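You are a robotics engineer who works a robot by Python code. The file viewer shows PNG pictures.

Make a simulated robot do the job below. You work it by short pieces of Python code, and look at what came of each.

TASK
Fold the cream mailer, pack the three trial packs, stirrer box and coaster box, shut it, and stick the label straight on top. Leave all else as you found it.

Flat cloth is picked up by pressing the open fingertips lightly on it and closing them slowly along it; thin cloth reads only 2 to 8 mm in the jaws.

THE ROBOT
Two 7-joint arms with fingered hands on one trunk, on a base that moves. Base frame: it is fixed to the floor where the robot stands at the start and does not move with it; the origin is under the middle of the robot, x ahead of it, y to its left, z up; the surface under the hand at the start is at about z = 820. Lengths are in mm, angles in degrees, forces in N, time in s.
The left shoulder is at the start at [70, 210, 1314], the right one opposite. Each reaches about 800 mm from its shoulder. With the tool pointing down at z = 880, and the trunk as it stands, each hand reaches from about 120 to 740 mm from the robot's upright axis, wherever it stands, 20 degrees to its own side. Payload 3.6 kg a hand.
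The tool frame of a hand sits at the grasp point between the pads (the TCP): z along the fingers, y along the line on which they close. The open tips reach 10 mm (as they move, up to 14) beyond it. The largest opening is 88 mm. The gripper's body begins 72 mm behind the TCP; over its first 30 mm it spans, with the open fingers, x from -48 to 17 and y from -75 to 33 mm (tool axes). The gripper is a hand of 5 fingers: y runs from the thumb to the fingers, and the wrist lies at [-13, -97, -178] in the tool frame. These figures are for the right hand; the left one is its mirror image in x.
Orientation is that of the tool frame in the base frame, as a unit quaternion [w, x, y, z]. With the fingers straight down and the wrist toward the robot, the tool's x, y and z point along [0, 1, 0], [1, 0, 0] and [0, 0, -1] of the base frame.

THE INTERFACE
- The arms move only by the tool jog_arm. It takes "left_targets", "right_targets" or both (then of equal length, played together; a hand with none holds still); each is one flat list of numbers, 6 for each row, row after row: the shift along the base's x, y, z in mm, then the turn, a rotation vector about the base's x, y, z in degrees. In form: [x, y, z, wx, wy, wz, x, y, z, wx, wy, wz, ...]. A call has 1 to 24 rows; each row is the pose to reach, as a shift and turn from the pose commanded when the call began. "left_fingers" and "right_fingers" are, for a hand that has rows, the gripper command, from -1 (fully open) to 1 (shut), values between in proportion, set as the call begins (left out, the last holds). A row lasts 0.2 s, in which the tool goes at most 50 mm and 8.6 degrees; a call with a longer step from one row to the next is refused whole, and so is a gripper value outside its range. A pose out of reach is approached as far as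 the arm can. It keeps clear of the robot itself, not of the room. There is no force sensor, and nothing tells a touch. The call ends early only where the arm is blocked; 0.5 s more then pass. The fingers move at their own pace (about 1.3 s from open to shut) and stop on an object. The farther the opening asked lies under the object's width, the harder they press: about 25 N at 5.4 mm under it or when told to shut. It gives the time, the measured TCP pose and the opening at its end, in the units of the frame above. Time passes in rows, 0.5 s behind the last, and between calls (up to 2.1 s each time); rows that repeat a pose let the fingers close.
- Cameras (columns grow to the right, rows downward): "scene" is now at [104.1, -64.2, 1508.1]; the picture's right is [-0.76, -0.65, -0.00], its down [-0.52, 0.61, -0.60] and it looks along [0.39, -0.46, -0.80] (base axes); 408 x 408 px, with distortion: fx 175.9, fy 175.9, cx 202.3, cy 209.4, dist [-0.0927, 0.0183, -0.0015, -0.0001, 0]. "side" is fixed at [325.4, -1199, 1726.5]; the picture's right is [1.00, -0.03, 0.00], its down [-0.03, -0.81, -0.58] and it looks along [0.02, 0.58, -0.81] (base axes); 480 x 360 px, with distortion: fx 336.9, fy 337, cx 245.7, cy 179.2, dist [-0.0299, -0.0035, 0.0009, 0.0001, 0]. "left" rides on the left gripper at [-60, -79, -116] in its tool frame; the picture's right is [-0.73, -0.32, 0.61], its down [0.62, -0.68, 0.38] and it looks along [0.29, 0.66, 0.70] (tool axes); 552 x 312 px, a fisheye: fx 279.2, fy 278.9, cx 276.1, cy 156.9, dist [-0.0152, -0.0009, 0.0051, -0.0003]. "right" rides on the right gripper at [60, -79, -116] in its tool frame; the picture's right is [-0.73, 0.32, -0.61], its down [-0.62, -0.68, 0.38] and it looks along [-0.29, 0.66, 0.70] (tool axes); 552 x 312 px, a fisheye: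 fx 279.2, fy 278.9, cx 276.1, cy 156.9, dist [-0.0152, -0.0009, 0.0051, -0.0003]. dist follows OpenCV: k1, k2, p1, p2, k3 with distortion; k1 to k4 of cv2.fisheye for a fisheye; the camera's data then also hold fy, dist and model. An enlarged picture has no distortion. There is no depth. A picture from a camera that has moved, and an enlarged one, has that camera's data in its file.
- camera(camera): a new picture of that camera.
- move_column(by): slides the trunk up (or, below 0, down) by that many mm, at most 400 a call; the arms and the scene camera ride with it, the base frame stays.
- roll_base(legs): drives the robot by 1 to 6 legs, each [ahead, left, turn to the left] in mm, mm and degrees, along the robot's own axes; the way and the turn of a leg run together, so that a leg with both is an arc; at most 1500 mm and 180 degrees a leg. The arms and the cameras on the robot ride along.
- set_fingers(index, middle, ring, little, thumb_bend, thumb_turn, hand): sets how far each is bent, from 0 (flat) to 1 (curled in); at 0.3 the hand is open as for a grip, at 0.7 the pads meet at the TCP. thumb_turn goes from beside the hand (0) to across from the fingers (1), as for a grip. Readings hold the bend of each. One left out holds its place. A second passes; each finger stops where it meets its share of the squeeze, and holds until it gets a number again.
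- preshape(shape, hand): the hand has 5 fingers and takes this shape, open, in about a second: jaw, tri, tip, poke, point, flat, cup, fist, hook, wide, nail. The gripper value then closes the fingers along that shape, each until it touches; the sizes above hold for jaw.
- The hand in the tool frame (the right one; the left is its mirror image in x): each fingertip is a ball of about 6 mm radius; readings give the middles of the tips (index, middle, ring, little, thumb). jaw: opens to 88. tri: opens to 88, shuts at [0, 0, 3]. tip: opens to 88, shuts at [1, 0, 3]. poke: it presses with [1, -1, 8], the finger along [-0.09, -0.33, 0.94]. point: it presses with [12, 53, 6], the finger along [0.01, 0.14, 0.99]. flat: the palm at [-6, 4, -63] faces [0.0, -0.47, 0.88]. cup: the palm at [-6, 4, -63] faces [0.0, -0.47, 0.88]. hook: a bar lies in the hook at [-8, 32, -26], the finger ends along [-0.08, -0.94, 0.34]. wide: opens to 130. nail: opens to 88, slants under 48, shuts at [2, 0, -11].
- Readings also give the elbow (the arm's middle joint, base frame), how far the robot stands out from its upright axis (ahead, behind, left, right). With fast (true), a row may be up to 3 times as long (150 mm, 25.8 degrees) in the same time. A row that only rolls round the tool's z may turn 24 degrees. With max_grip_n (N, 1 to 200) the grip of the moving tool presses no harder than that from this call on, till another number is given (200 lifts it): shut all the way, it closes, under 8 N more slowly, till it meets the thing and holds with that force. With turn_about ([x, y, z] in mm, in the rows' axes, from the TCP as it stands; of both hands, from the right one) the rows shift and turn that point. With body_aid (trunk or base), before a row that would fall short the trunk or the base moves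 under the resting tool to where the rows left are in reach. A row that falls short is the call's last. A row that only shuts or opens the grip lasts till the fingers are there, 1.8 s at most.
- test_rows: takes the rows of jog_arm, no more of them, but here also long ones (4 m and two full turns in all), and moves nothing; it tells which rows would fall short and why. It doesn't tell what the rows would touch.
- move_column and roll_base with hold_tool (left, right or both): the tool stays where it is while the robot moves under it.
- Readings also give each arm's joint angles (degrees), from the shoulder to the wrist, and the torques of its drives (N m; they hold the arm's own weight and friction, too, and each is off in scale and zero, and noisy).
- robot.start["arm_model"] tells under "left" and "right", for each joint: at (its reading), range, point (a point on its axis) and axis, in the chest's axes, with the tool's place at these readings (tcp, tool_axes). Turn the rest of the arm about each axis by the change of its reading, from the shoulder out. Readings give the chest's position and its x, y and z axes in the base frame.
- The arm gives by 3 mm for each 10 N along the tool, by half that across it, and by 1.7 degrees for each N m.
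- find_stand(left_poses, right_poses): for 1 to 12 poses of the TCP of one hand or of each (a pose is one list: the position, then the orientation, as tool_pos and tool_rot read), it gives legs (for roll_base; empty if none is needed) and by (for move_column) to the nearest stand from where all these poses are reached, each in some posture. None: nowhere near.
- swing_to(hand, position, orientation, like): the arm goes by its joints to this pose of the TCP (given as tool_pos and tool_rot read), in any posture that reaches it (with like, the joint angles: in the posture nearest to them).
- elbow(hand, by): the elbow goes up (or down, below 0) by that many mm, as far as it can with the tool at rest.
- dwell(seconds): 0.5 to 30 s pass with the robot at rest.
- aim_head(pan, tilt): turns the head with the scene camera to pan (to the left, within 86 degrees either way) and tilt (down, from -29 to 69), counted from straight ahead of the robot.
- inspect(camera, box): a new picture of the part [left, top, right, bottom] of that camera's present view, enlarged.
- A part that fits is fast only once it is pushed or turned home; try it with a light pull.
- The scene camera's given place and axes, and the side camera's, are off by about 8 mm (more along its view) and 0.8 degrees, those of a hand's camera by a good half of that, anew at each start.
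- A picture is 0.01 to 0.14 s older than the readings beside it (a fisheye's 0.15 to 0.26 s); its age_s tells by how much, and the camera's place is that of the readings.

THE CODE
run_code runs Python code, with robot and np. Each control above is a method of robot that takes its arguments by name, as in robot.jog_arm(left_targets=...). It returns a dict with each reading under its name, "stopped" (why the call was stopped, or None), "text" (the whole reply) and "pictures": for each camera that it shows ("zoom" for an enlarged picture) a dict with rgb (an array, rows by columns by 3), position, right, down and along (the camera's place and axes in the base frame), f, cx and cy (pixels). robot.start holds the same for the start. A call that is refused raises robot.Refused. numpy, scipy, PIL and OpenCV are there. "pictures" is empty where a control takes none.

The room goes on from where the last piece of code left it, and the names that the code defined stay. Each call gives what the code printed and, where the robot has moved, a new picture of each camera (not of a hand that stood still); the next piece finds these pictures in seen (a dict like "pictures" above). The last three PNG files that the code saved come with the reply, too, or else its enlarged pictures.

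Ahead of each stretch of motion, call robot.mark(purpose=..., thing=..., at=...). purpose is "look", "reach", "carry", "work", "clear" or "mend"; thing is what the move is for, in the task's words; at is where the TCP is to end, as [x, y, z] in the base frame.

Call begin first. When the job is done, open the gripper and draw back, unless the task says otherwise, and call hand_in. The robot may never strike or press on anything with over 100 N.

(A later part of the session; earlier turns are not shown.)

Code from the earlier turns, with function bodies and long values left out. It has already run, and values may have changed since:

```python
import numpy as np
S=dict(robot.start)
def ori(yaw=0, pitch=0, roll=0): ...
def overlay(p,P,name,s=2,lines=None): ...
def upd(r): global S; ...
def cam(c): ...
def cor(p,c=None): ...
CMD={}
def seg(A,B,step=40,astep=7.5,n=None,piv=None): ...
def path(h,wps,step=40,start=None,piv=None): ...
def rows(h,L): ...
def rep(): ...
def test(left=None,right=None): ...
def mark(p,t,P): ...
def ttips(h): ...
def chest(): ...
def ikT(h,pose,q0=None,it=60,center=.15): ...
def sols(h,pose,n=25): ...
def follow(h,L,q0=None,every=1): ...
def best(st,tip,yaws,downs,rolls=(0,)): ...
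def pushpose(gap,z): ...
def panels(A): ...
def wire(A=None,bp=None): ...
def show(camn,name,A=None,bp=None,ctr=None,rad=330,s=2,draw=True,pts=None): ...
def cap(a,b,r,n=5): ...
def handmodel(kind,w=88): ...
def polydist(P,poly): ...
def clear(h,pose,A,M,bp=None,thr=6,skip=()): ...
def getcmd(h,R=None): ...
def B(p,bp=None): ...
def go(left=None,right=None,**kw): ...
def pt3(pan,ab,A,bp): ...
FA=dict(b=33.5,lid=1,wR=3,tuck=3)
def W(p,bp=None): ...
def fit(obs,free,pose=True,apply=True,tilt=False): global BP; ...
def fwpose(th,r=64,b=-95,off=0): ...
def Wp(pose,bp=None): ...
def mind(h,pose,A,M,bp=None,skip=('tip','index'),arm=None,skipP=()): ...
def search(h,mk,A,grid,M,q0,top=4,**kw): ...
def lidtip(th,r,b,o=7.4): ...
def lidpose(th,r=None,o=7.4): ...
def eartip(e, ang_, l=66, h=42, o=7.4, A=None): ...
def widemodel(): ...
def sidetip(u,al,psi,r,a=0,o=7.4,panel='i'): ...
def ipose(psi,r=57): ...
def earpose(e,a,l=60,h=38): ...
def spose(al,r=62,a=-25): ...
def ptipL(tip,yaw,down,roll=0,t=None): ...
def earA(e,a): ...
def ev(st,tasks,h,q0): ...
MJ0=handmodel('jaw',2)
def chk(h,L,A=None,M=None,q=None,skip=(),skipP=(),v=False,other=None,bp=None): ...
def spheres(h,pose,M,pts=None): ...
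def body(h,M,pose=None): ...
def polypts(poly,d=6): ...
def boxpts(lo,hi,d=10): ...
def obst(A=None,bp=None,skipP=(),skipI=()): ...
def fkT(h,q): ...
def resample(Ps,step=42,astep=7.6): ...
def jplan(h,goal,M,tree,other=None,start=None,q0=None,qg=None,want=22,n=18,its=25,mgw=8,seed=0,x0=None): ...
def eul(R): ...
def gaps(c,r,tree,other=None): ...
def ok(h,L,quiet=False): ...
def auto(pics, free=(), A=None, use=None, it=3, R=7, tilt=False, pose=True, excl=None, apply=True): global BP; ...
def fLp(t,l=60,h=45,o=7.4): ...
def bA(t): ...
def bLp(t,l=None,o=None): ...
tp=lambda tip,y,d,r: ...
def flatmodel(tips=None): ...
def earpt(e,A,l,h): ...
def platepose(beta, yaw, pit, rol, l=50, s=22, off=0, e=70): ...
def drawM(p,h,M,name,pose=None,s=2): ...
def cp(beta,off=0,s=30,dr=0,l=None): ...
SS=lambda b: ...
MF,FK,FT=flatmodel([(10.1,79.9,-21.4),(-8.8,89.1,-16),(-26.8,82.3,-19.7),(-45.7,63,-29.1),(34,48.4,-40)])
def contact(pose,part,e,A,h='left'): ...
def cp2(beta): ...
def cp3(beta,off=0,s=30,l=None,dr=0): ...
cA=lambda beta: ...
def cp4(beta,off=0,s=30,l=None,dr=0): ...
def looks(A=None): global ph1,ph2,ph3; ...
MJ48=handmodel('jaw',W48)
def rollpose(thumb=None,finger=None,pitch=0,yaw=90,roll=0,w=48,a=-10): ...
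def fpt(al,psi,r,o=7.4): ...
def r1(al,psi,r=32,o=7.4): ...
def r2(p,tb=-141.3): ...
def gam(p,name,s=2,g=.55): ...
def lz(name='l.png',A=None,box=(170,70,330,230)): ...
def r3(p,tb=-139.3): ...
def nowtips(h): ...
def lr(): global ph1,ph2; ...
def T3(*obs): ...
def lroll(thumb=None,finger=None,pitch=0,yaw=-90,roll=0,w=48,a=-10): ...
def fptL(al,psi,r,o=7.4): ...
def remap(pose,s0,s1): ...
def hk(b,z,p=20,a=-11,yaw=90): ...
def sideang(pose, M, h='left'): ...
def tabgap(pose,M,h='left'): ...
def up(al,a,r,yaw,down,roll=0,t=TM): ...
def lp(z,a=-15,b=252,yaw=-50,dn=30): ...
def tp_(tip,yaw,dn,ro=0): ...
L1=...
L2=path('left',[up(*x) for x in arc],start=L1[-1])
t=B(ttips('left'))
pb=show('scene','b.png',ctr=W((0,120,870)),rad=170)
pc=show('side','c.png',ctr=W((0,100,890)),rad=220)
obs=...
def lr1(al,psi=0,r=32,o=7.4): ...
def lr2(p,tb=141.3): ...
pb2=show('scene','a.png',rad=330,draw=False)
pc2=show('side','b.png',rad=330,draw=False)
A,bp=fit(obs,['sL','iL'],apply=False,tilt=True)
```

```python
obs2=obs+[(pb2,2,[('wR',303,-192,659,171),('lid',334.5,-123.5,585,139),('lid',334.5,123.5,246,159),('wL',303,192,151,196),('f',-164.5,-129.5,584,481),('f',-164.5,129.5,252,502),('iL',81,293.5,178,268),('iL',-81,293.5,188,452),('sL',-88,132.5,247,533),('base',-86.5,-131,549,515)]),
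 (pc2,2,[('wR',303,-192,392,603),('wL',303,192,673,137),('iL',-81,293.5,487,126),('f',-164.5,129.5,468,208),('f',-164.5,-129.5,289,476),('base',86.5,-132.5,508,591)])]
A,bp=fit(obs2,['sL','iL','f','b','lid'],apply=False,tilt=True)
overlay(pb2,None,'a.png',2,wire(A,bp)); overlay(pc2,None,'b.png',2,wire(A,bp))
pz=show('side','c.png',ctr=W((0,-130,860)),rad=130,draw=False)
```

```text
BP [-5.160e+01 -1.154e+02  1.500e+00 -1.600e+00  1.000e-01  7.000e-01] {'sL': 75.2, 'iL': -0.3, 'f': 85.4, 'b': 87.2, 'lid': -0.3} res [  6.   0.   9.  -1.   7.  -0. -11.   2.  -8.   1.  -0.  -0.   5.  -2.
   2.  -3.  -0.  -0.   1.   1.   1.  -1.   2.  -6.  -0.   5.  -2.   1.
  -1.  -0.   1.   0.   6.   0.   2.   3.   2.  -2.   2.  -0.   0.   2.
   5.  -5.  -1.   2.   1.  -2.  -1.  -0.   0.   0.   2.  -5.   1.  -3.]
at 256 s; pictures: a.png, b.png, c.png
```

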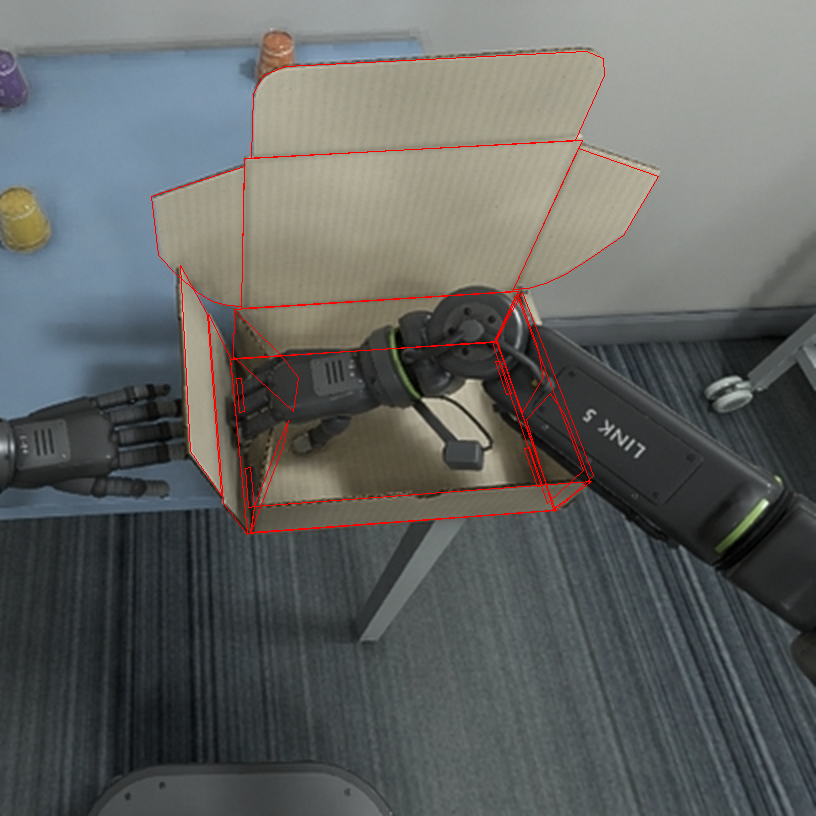

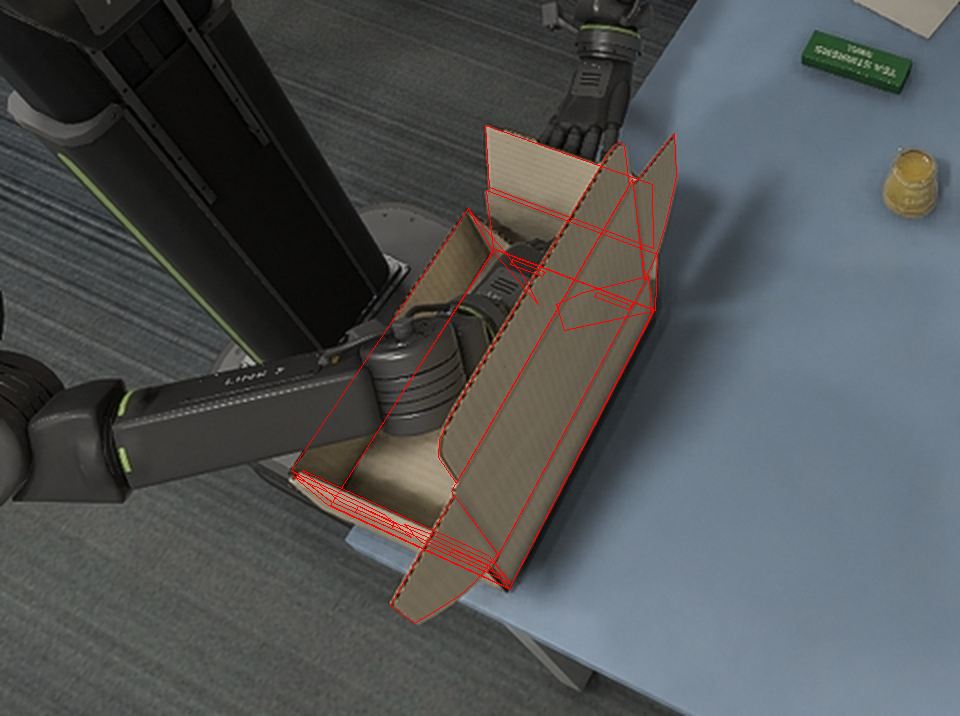

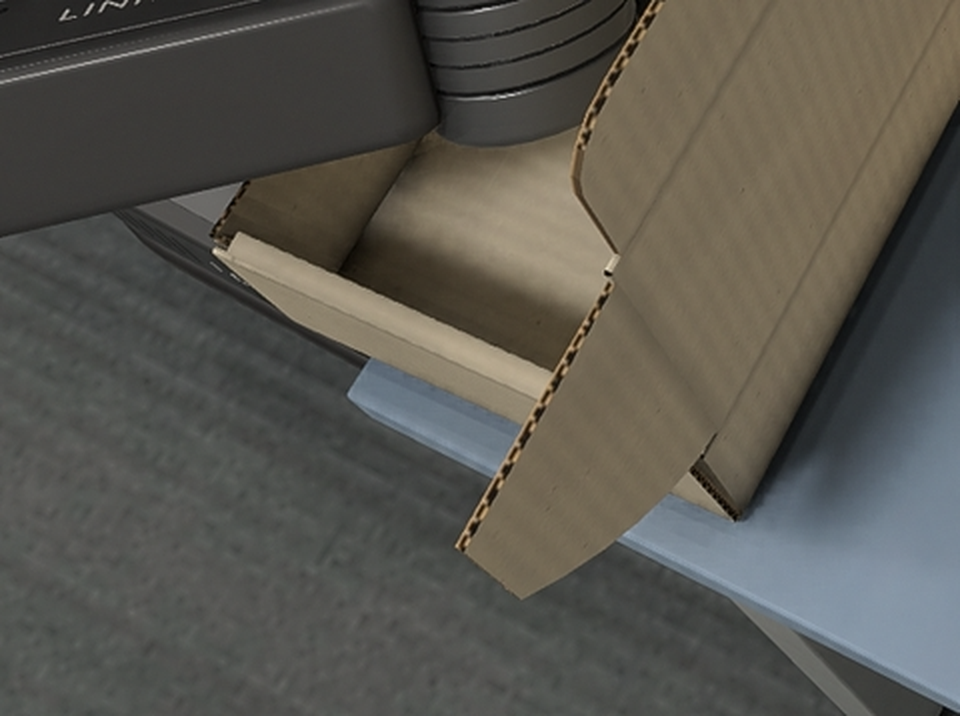

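```python
A,bp=fit(obs2[2:],['sL','iL','f','b','lid'])
print(B(CMD['right'][0]).round(),B(CMD['left'][0]).round(),B(ttips('left'))[1].round())
pre=Wp((np.array([-32,318,880.]),ori(-70,48,0)))
LL=path('left',[(*tp_((-20,190,884),-75,11,9),24),(*tp_((-24,232,880),-73,8,6),40),(*tp_((-24,272,905),-71,0,3),40),(*pre,40)])
def hp(a,b,z,yaw,p): return Wp((np.array([a,b,z],float),ori(yaw,p,0)))
R1=[CMD['right']]*2+path('right',[(*hk(112,850,18,-12),20),(*hk(130,864,18,-11),20),(*hk(133,890,18,-11),30),(*hk(122,925,17,-11),40)])
R2=path('right',[(*hp(-8,50,925,80,10),42),(*hp(-6,-15,880,72,3),42),(*hp(-6,-24,845,70,2),35),(*hp(-6,-24,834,70,2),11),(*hp(-6,-24,828,70,2),6)],start=R1[-1])
A1=dict(FA,sL=41,iL=0,fL=82,bL=84); MJ88=handmodel('jaw',88)
print(len(LL),len(R1),len(R2)); print([sideang(p,MF)[0] for p in LL],[tabgap(p,MF) for p in LL],sideang(pre,MJ88),tabgap(pre,MJ88))
chk('left',LL,A=A1,M=MF); chk('right',R1+R2,A=A1,M=MJ48); chk('right',R2,A=A1,M=MJ0,skip=('ftips','ttip'))
tree=obst(A1); print(gaps(*body('left',MF,pre),tree).min())
```

```text
BP [ -51.  -116.8    1.3] {'sL': 65.4, 'iL': 17.9, 'f': 85.4, 'b': 80.1, 'lid': 10.2} res [ 0.  2. -2. -0. -2.  0. -0. -0.  8. -1.  2.  2.  1. -1. -0.  0.  2.  1.
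  7. -6. -1.  0.  4. -2.  1.  0.  1.  1.  1. -6. -1. -2.]
[-13. 103. 836.] [-31. 233. 840.] [-21. 160. 892.]
7 7 8
[np.float64(64.3), np.float64(53.5), np.float64(34.9), np.float64(34.6), np.float64(34.1), -99, -99] [np.float64(58.0), np.float64(54.1), np.float64(47.1), np.float64(48.4), np.float64(49.4), np.float64(55.7), np.float64(57.5)] (-99, None) 15.5
 margin [37, 37, 41, 42, 44, 44, 40] 
 clear [-8, -8, 12, 16, 19, 11, 27]   
 q [ 22.  67. -68.  98.   8.  41.  36.] elb [-337.  515. 1112.]
 margin [29, 32, 34, 36, 38, 39, 38, 37, 34, 33, 32, 32, 33, 34, 35] 
 clear [-7, -7, -7, 1, 10, 16, 32, 35, 57, 53, 47, 30, 13, 2, -4]   
 q [ 46.  56. -78. 100. -92.  38. 137.] elb [-286. -415. 1113.]
 margin [26, 30, 32, 32, 33, 33, 35, 35] 
 clear [48, 57, 55, 53, 43, 25, 14, 8]   
 q [ 38.  54. -68. 100. -95.  42. 137.] elb [-298. -411. 1095.]
27.20507202305159
at 256 s; pictures: none, as the robot has not moved
```

```python
FA.update(b=87.3,lid=-.5,iL=0); BP=np.array([-51.3,-116.3,1.4])
mark('clear','left side of the mailer',pre[0])
go(left=LL,right=R1)
upd(robot.preshape(shape='jaw',hand='left'))
FA.update(sL=41,fL=82,bL=84)
pb=show('scene','b.png',ctr=W((0,90,880)),rad=230); pl=cor(cam('left')); gam(pl,'a.png',2,.8); pc=show('side','c.png',ctr=W((0,50,900)),rad=290)
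```

```text
left [-90.8 201.8 882.6] err [-0.8  1.4  2.6] 0.1 w 80.5 q [ 33.  68. -83.  99.  18.  42.  29.] elb [-322.  516. 1132.]
right [-64.    3.5 925.7] err [ 0.7 -1.4  0.7] 0.2 w 48.9 q [ 34.  34. -48. 104. -93.  63. 129.] elb [-266. -336. 1036.]
at 259 s; pictures: scene, right, left, side, b.png, a.png, c.png
```

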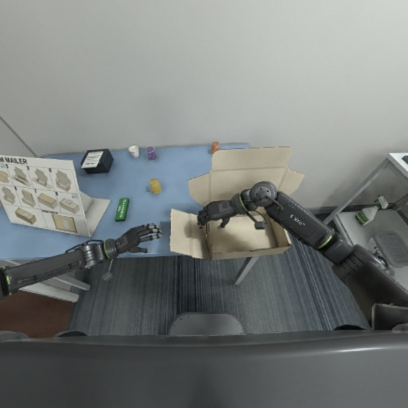

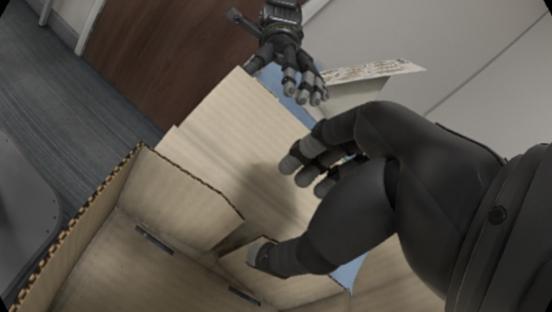

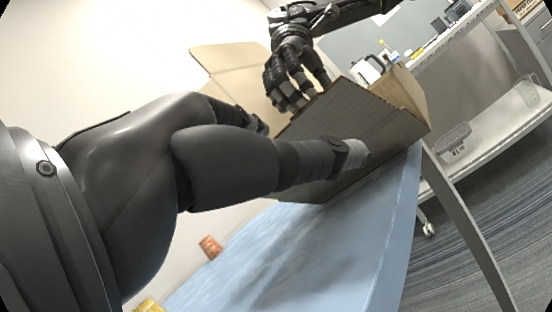

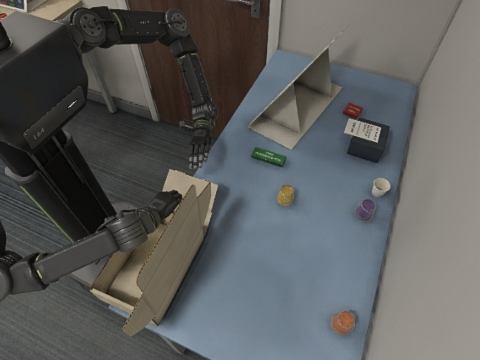

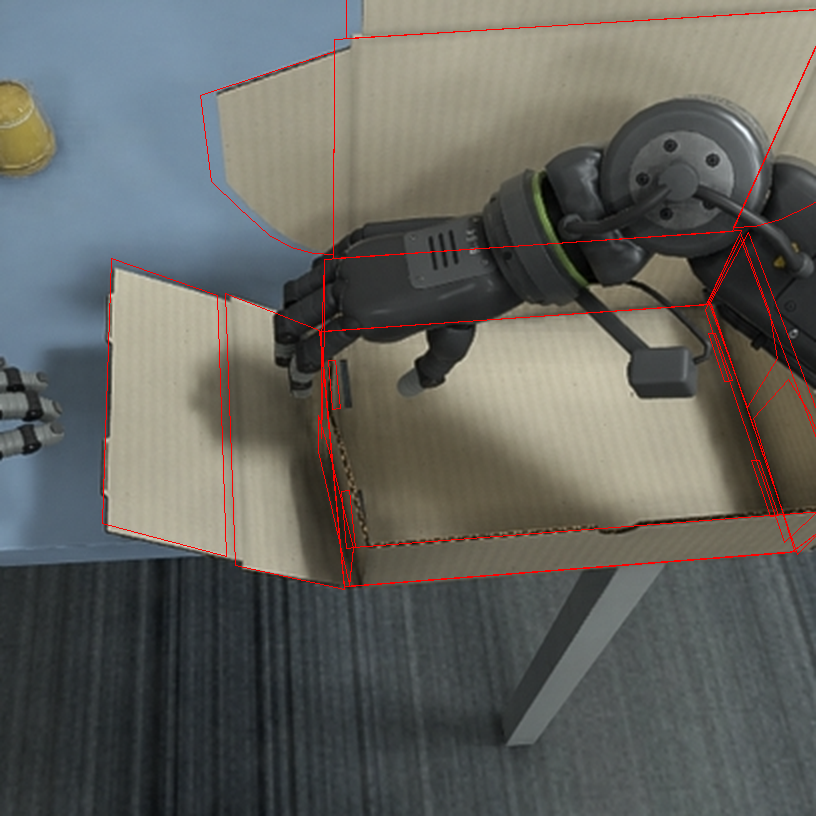

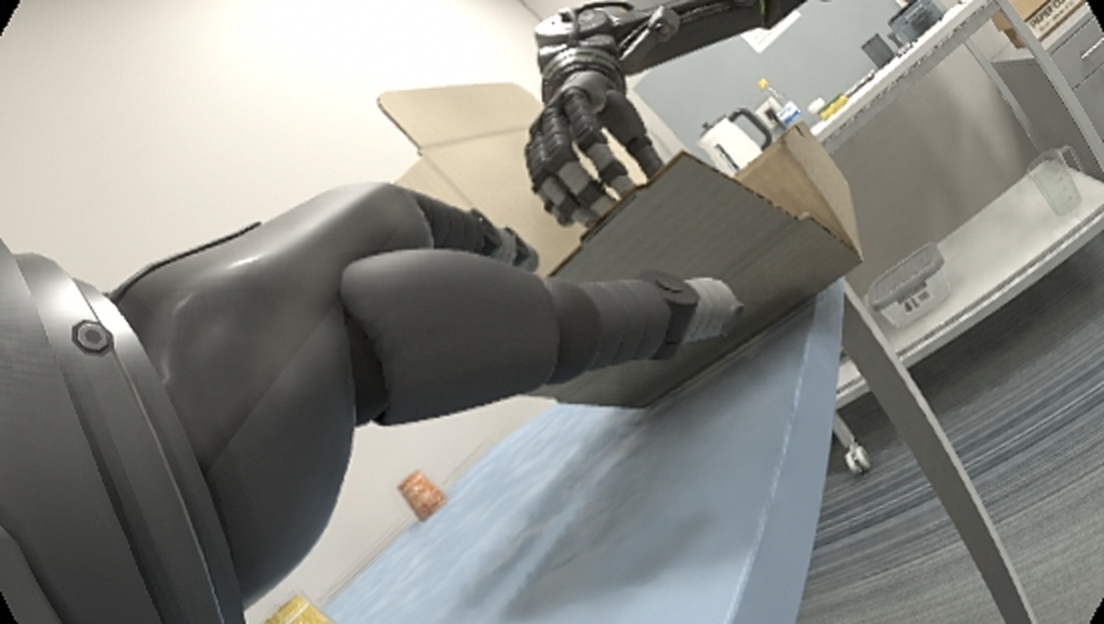

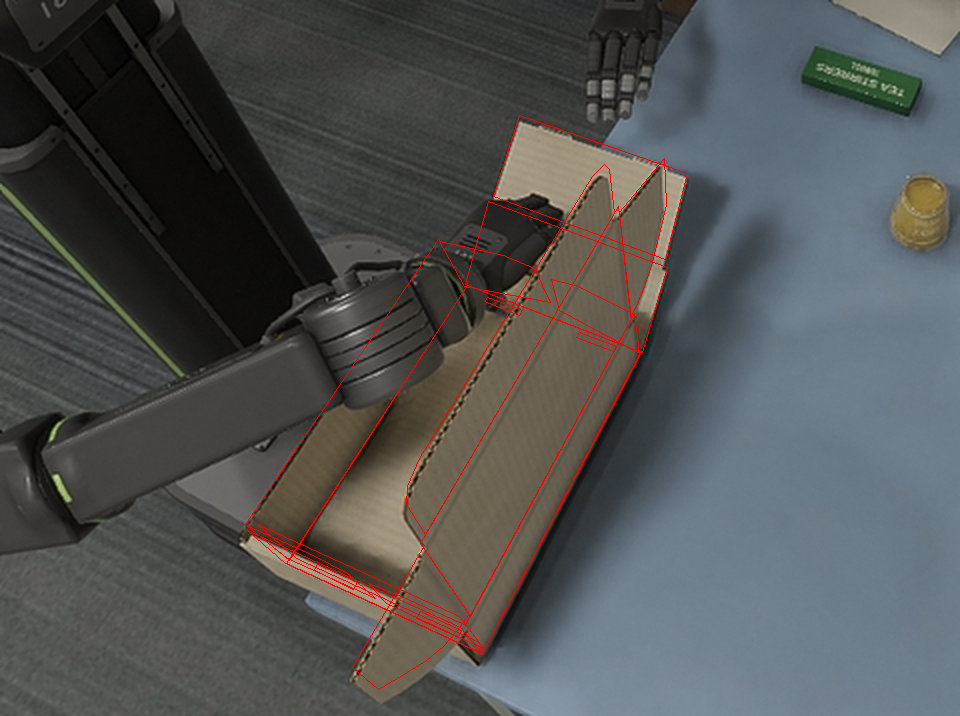

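```python
obs=[(pb,2,[('wL',303,192,218,95),('f',-164.5,129.5,368,547),('sL',-88,132.5,360,586),('iL',81,293.5,114,266),('iL',-81,293.5,106,531),('sL',-88,211,240,566),('sL',88,211,232,296),('base',64,126.5,343,360),('base',28,126.5,347,407),('fL',-147,212,330,412)]),
     (pc,2,[('iL',-81,293.5,517,122),('iL',81,293.5,687,181),('sL',88,211,667,269),('wL',303,192,659,167),('wR',303,-192,351,683),('f',-164.5,-129.5,241,540),('base',86.5,-132.5,479,664)]),
     (pl,2,[('iL',-81,293.5,683,152),('sL',-88,211,806,213),('sL',-88,132.5,861,260),('f',-164.5,129.5,800,124),('sL',88,132.5,644,407)])]
A,bp=fit(obs,['sL','f','fL'])
overlay(pb,None,'b.png',2,wire()); overlay(pl,None,'a.png',2,[np.vstack([np.linspace(a,b,8) for a,b in zip(l[:-1],l[1:])]) for l in wire()])
def lr1(al,psi=0,r=None,o=7.4):
    f=lambda v:float(np.interp(al,[30,44,90],v)); r=np.interp(al,[28,62],[52,32]) if r is None else r
    return Wp(lroll(finger=fptL(al,psi,r,o),pitch=f([52,56,58]),yaw=f([-70,-70,-84])))
for al in (26,28,30,32,36,40,44,60,75,90):
    p=lr1(al); print(al,sideang(p,MJ48),tabgap(p,MJ48),B(p[0]).round(),B(p[0]+p[1]@[0,-30,2.5]).round())
```

```text
BP [ -49.6 -124.     2. ] {'sL': 37.7, 'f': 84.9, 'fL': 81.2} res [-2. -0.  1.  0. -0.  1.  1.  1.  2. -0.  4.  1.  0.  0. -0. -1.  1. -0.
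  0.  2.  1.  0. -1. -2. -1.  3.  1. -2. -0. -1. -1. -3.  1.  0. -0.  1.
  0.  3.  2.  2. -9. 11. -0.  3.]
26 (np.float64(34.9), 'fing', 165, -24) 2.8 [-17. 276. 854.] [-22. 291. 829.]
28 (np.float64(36.5), 'fing', 166, -24) 7.2 [-17. 274. 858.] [-22. 289. 833.]
30 (np.float64(38.2), 'fing', 166, -24) 10.9 [-17. 271. 862.] [-22. 286. 837.]
32 (np.float64(39.8), 'fing', 165, -25) 14.1 [-17. 267. 865.] [-22. 282. 840.]
36 (np.float64(42.8), 'fing', 164, -25) 19.8 [-17. 260. 871.] [-22. 275. 846.]
40 (np.float64(45.8), 'fing', 163, -25) 24.8 [-16. 253. 877.] [-22. 267. 851.]
44 (np.float64(49.3), 'fing', 140, -20) 29.1 [-16. 245. 882.] [-21. 259. 856.]
60 (np.float64(63.1), 'fing', 134, -19) 36.6 [-15. 215. 897.] [-19. 228. 871.]
75 (np.float64(75.9), 'ftips', 117, -15) 45.6 [-13. 187. 909.] [-16. 201. 883.]
90 (np.float64(90.3), 'ftips', 117, -15) 48.9 [-12. 158. 915.] [-13. 172. 888.]
at 259 s; pictures: b.png, a.png
```

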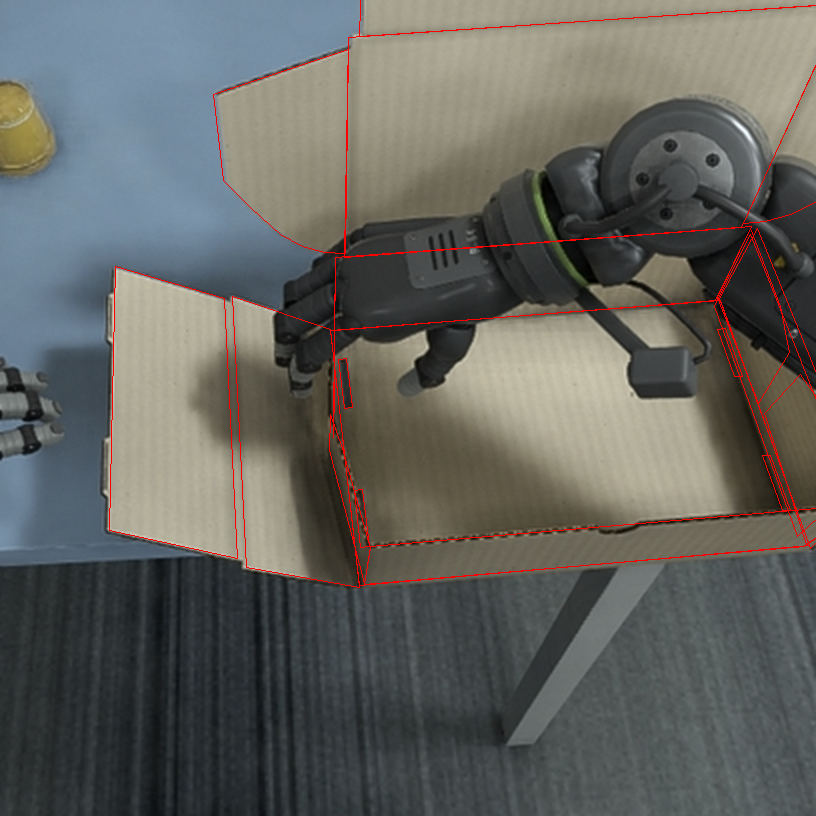

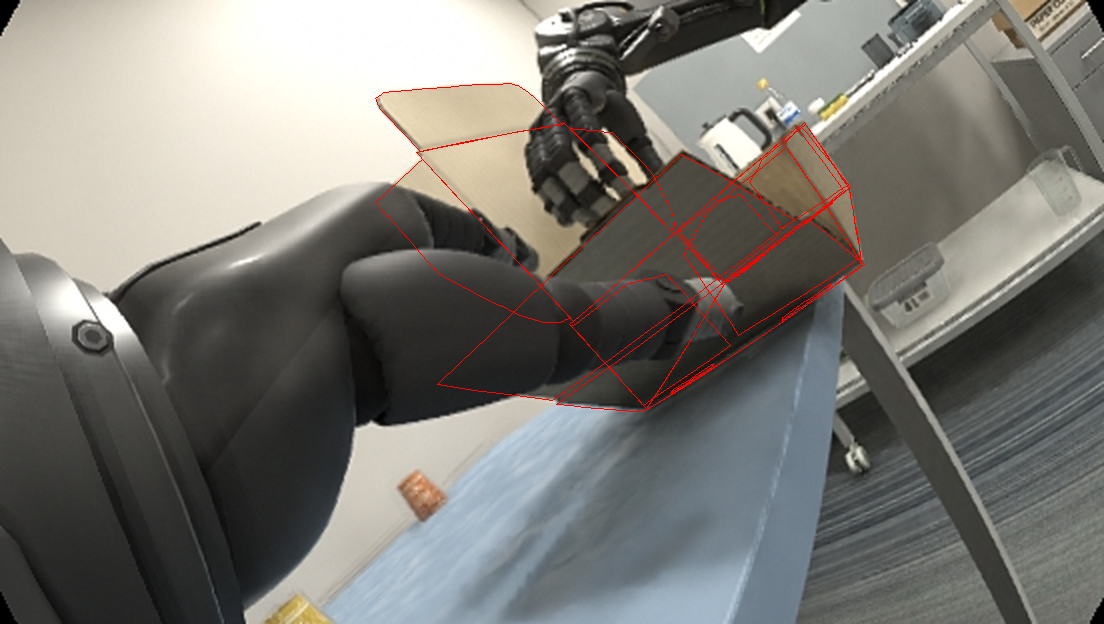

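```python
R2=path('right',[(*hp(-8,55,925,80,10),42),(*hp(-6,-15,880,72,3),42),(*hp(-6,-24,845,70,2),35),(*hp(-6,-24,834,70,2),11),(*hp(-6,-24,827.5,70,2),7)])
p28=lr1(28); L1=[CMD['left']]*3+path('left',[(W((-25,300,863)),p28[1],22),(W((-19,282,858.5)),p28[1],12)])
print(len(R2),len(L1)); chk('right',R2,M=MJ0,skip=('ftips','ttip')); chk('left',L1,M=MJ48)
mark('reach','left side of the mailer',L1[-1][0])
go(left=L1,right=R2,left_fingers=-0.09,right_fingers=1.0)
print(B(ttips('right')).round(1)); print(B(ttips('left')).round(1))
L2=path('left',[lr1(x) for x in (30,35,41,48,56,64,72,80,86,90)])
chk('left',L2,M=MJ48,skipP=('sL','iL'),other=body('right',MJ0))
pb=show('scene','b.png',ctr=W((0,110,880)),rad=200)
```

```text
8 7
 margin [26, 29, 33, 35, 35, 36, 38, 39] 
 clear [47, 53, 49, 45, 43, 25, 14, 8]   
 q [ 40.  55. -70.  99. -92.  41. 133.] elb [-295. -414. 1102.]
 margin [40, 40, 40, 39, 38, 39, 40] 
 clear [30, 30, 30, 21, 12, 10, 8]   
 q [ 23.  57. -70.  93.  11.  41.  31.] elb [-322.  488. 1074.]
left [-79.9 159.8 858.7] err [-1.6  2.6  0.2] 0.2 w 47.7 q [ 30.  59. -81.  93.  20.  43.  24.] elb [-306.  488. 1092.]
right [ -55.3 -147.6  831.2] err [-0.5  0.6  3.7] 0.1 w 0.3 q [  24.   49.  -46.  100. -102.   54.  132.] elb [-323. -397. 1054.]
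[[-12.3 -24.  830. ]
 [  1.7 -27.4 829.6]
 [ 17.7 -29.2 831.3]
 [ 28.8 -32.2 841.4]
 [ -2.8 -16.3 834.7]]
[[-18.1 262.5 879.5]
 [ -5.1 268.5 880.5]
 [  6.8 274.8 883.7]
 [ 16.2 285.8 888.6]
 [-26.5 300.6 833.6]]
 margin [41, 42, 42, 43, 43, 44, 44, 43, 43, 42] 
 clear [11, 18, 26, 31, 35, 39, 43, 39, 31, 23] 
 other [229, 222, 213, 202, 189, 177, 165, 153, 142, 135] 
 q [ 36.  44. -76.  92.   0.  39.  45.] elb [-257.  433. 1053.]
at 263 s; pictures: scene, right, left, side, b.png
```

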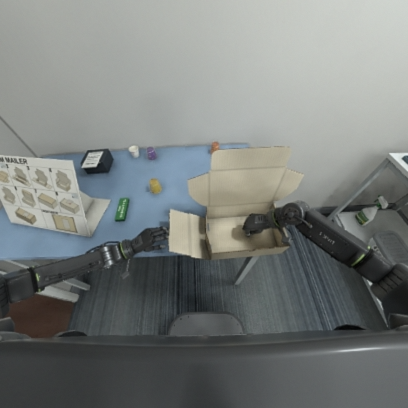

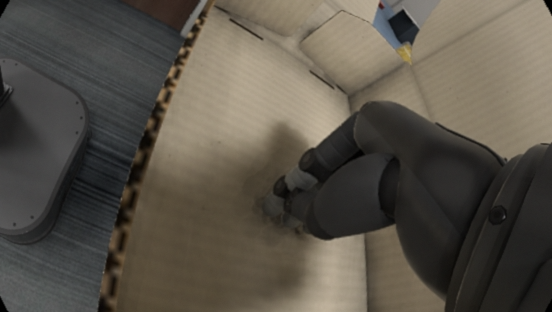

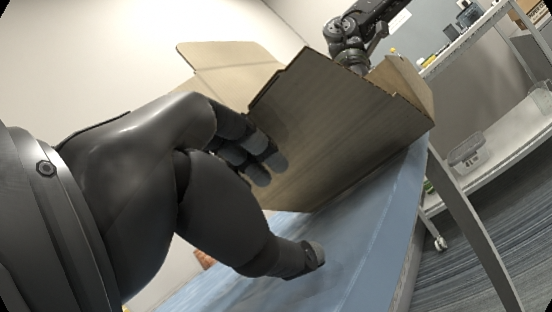

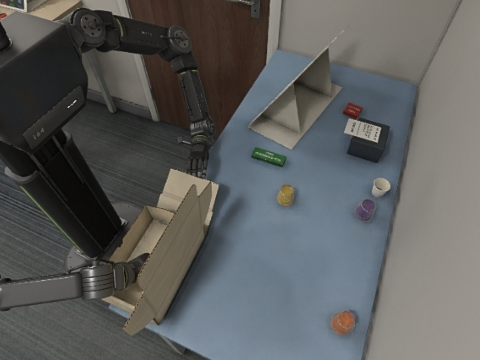

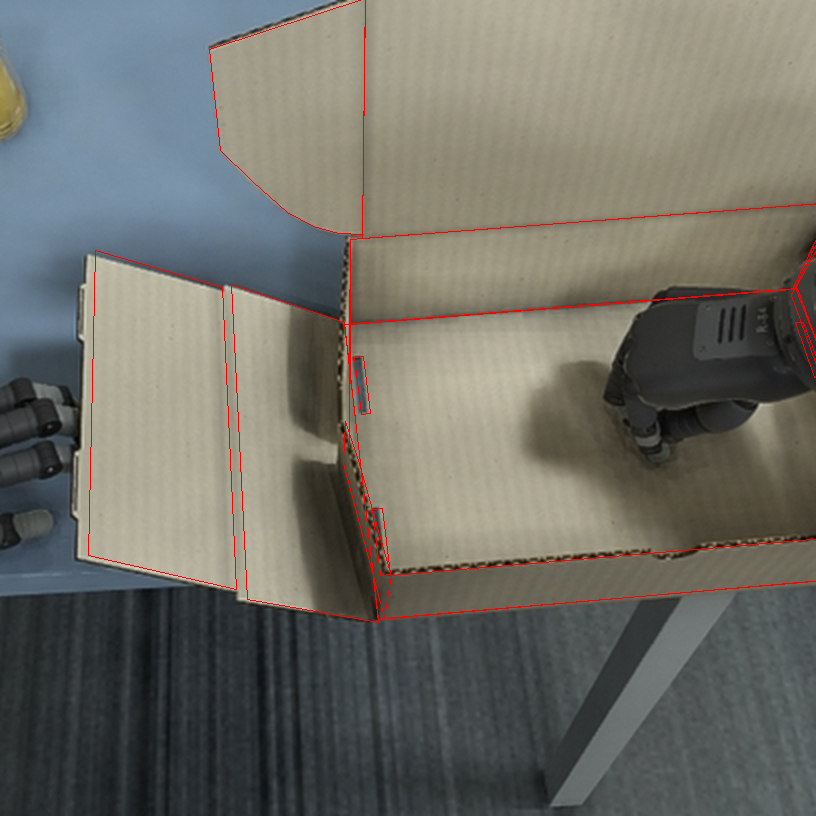

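```python
L2=path('left',[lr1(x) for x in (29,33,38,44,50,56)])
mark('work','left side of the mailer',lr1(90)[0])
go(left=L2,right=[hp(-6,-24,825.5,70,2)])
print(B(ttips('right')).round(1)); print(B(ttips('left')).round(1))
FA.update(sL=59,fL=86,bL=87)
pb=show('scene','b.png',ctr=W((0,130,880)),rad=170)
```

```text
left [-72.8  96.4 896. ] err [-0.3 -1.3  1.7] 0.3 w 47.7 q [ 34.  54. -80.  97.  19.  38.  26.] elb [-290.  472. 1076.]
right [ -55.4 -147.8  830.8] err [-0.6  0.3  5.3] 0.1 w 0.3 q [  24.   49.  -46.  100. -101.   54.  132.] elb [-323. -397. 1054.]
[[-1.310e+01 -2.530e+01  8.301e+02]
 [ 1.000e-01 -2.750e+01  8.302e+02]
 [ 1.750e+01 -2.940e+01  8.309e+02]
 [ 2.870e+01 -3.250e+01  8.410e+02]
 [-5.000e+00 -1.730e+01  8.335e+02]]
[[-15.  200.3 918.3]
 [ -1.6 205.6 919.2]
 [ 10.5 211.4 922.2]
 [ 20.5 222.1 926.6]
 [-20.1 235.5 869.7]]
at 265 s; pictures: scene, left, side, b.png
```

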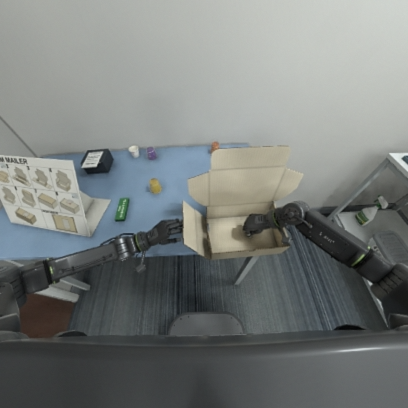

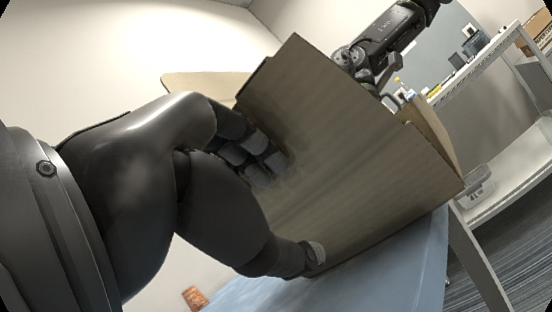

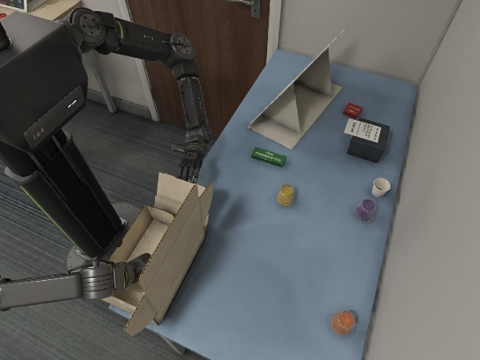

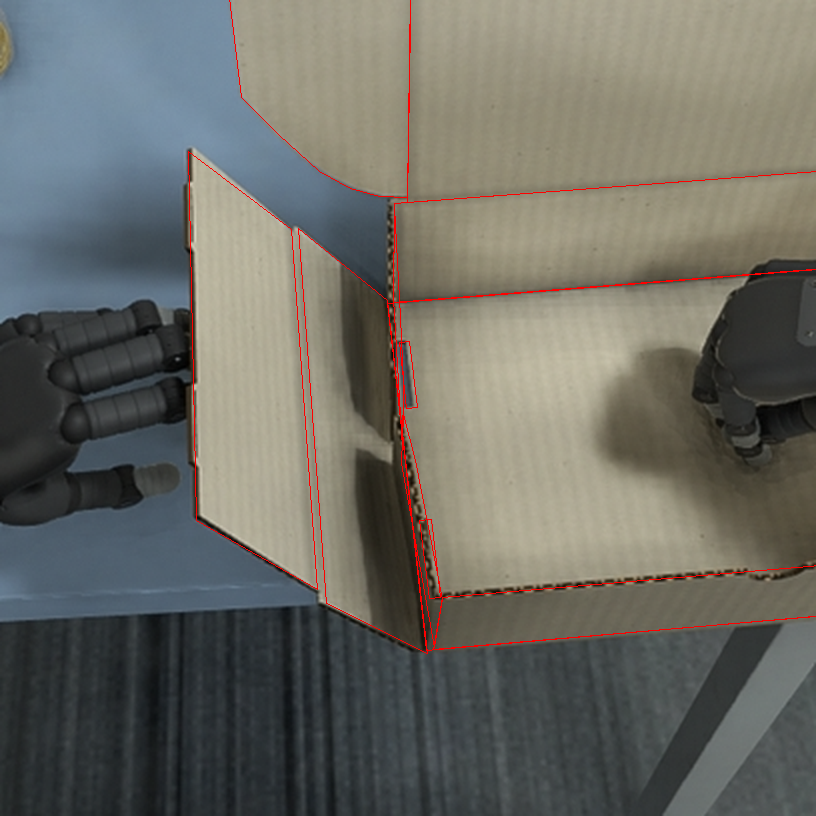

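```python
L2=path('left',[lr1(x) for x in (64,72,80,86,90)])
L3=path('left',[(*lr2(58),12)]+[lr2(p) for p in (52,46,40,34,28,22,16,10,5,0)],start=L2[-1])
print(len(L2),len(L3)); chk('left',L2+L3,M=MJ48,skipP=('sL','iL','fL','bL'),other=body('right',MJ0))
go(left=L2+L3)
print(B(ttips('right')).round(1)); print(B(ttips('left')).round(1))
FA.update(sL=90,iL=115,fL=90,bL=90)
pb=show('scene','b.png',ctr=W((0,110,880)),rad=150); gam(cam('left'),'a.png',2,.8); gam(cam('right'),'c.png',2,.7)
```

```text
5 13
 margin [43, 43, 43, 42, 42, 43, 44, 44, 50, 50, 48, 47, 42, 32, 23, 14, 8, 4] 
 clear [39, 44, 48, 49, 49, 46, 44, 42, 52, 51, 50, 49, 48, 47, 46, 45, 45, 42] 
 other [177, 166, 153, 143, 135, 125, 115, 104, 98, 92, 87, 81, 76, 72, 66, 61, 57, 53] 
 q [ 101.    8. -143.   98.  -13.    3.  107.] elb [-105.  261. 1280.]
left [-67.1 -13.6 877.8] err [-0.7 -0.4  3.6] 0.6 w 47.8 q [ 102.    8. -144.  100.   15.    2.   79.] elb [-106.  255. 1285.]
right [ -55.6 -148.7  830.7] err [-0.9 -0.6  5.2] 0.2 w 0.3 q [  24.   49.  -46.  100. -101.   54.  132.] elb [-323. -397. 1054.]
[[-1.340e+01 -2.620e+01  8.299e+02]
 [-2.000e-01 -2.830e+01  8.301e+02]
 [ 1.730e+01 -3.030e+01  8.309e+02]
 [ 2.840e+01 -3.340e+01  8.409e+02]
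 [-5.300e+00 -1.820e+01  8.334e+02]]
[[-19.6  80.7 874.9]
 [ -4.8  81.1 875.3]
 [  8.5  79.8 878.8]
 [ 21.1  80.3 887.5]
 [-14.3 142.4 875.7]]
at 269 s; pictures: scene, left, side, b.png, a.png, c.png
```

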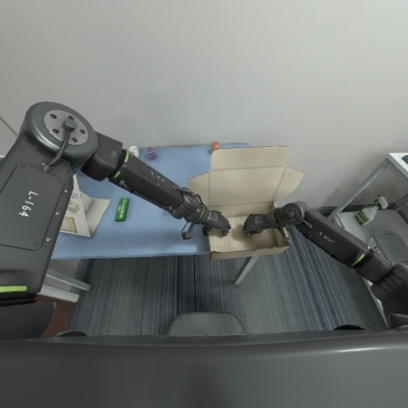

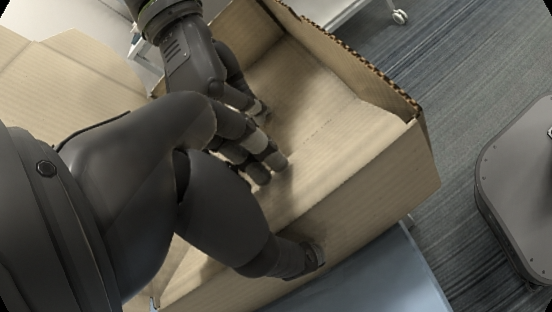

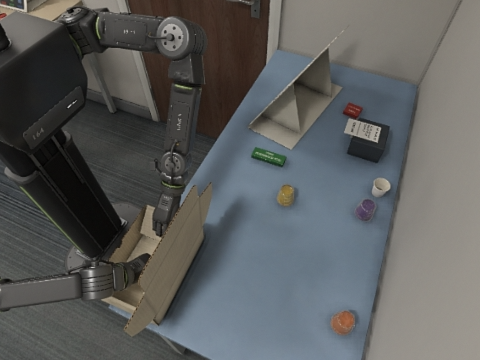

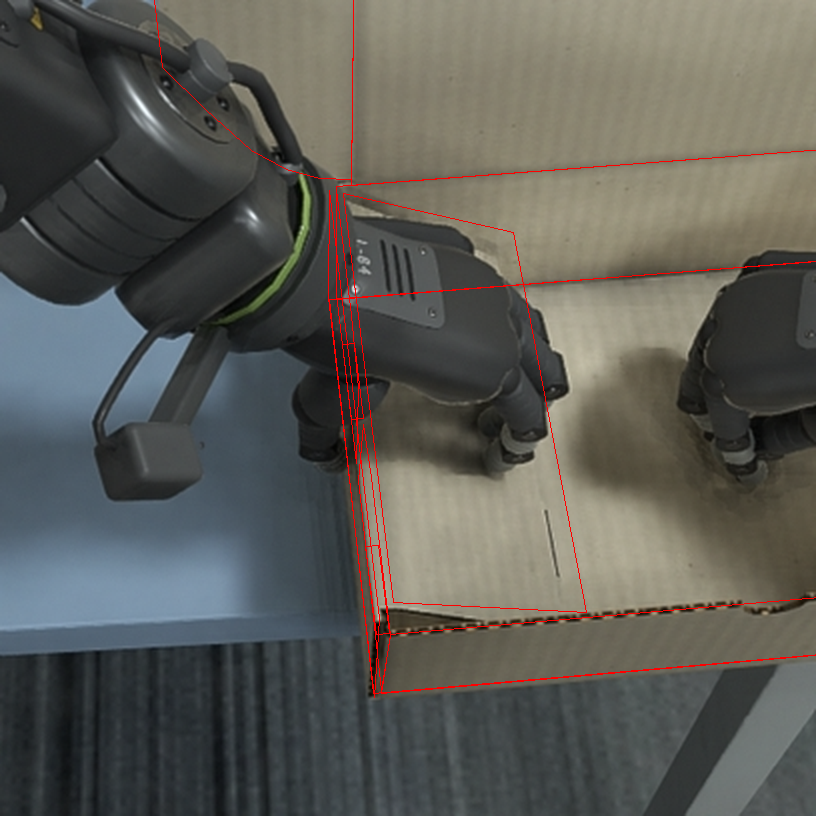

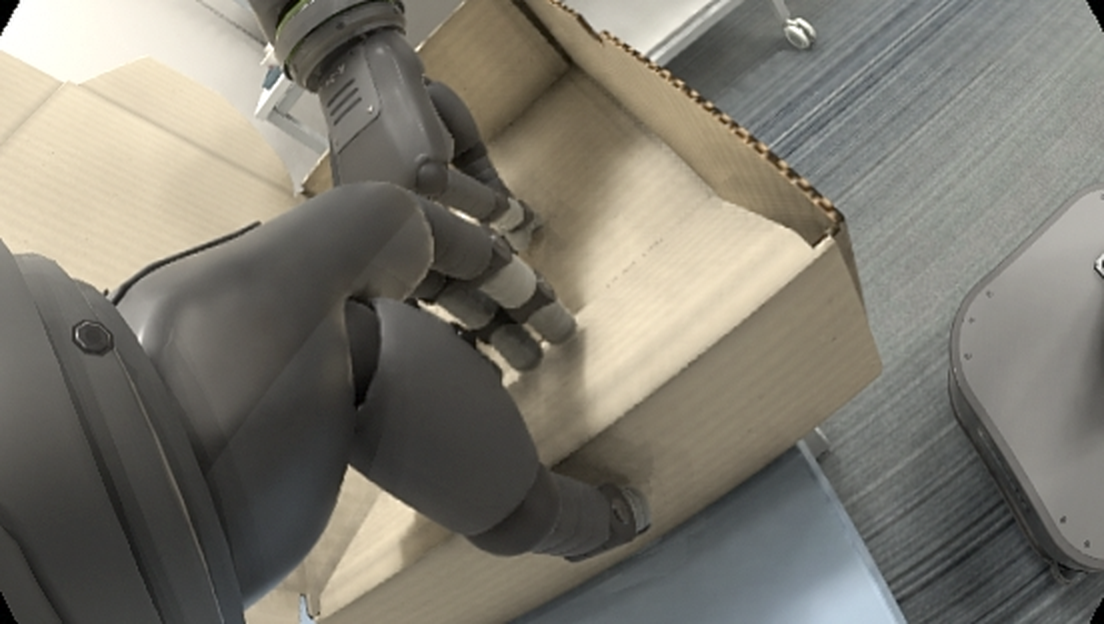

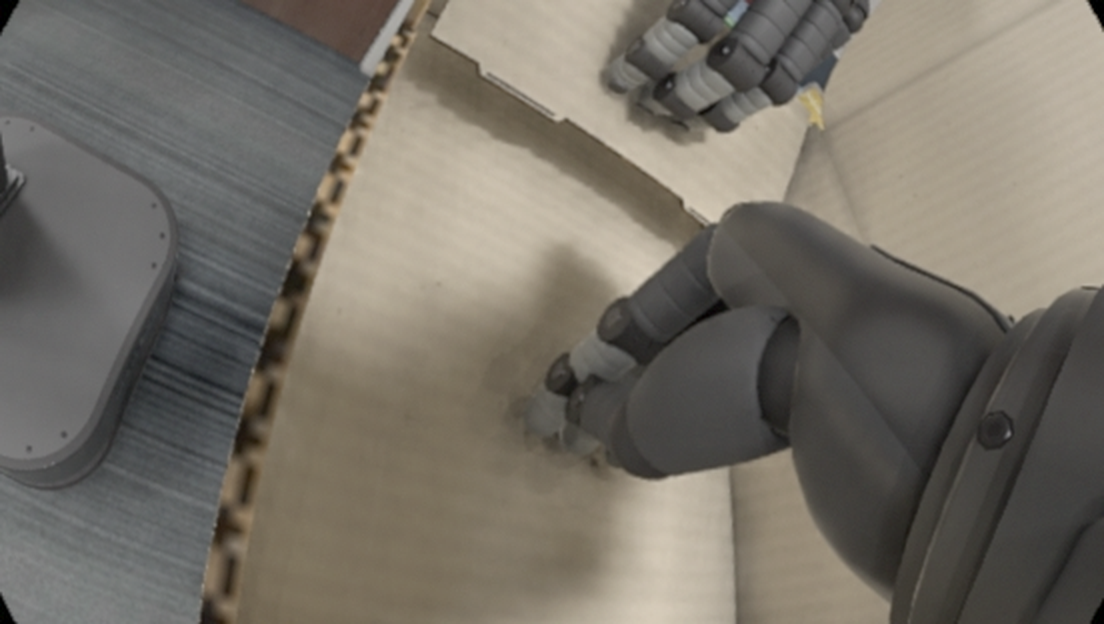

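```python
pin=Wp((np.array([-13,129.,855.5]),ori(-90,0,0)))
L=seg(CMD['left'],pin,n=4)+[pin]*6
chk('left',L[:4],M=MJ0,skipP=('sL','iL','fL','bL'))
go(left=L,left_fingers=1.0)
print(B(ttips('left')).round(1),S['left_bend'])
FA.update(iL=170)
pb=show('scene','b.png',ctr=W((0,110,880)),rad=130,draw=False); gam(cam('left'),'a.png',2,.8); gam(cam('right'),'c.png',2,.7)
```

```text
margin [3, 3, 2, 2] 
 clear [37, 33, 28, 23]   
 q [  98.   10. -145.   98.   10.    2.   80.] elb [-105.  273. 1266.]
left [-69.1   3.  856.5] err [-2.1 -1.5  1. ] 0.5 w 23.1 q [  98.   10. -144.   99.   13.    2.   76.] elb [-106.  276. 1268.]
right [ -55.6 -148.8  830.7] err [-0.8 -0.7  5.2] 0.2 w 0.3 q [  24.   49.  -46.  100. -101.   54.  132.] elb [-328. -400. 1054.]
[[-19.4 108.5 853.5]
 [ -5.6 108.7 854. ]
 [  7.6 108.2 856.4]
 [ 20.5 112.3 867. ]
 [-16.3 140.6 855.6]] [0.58, 0.58, 0.59, 0.64, 0.61, 1.0]
at 272 s; pictures: scene, left, side, b.png, a.png, c.png
```

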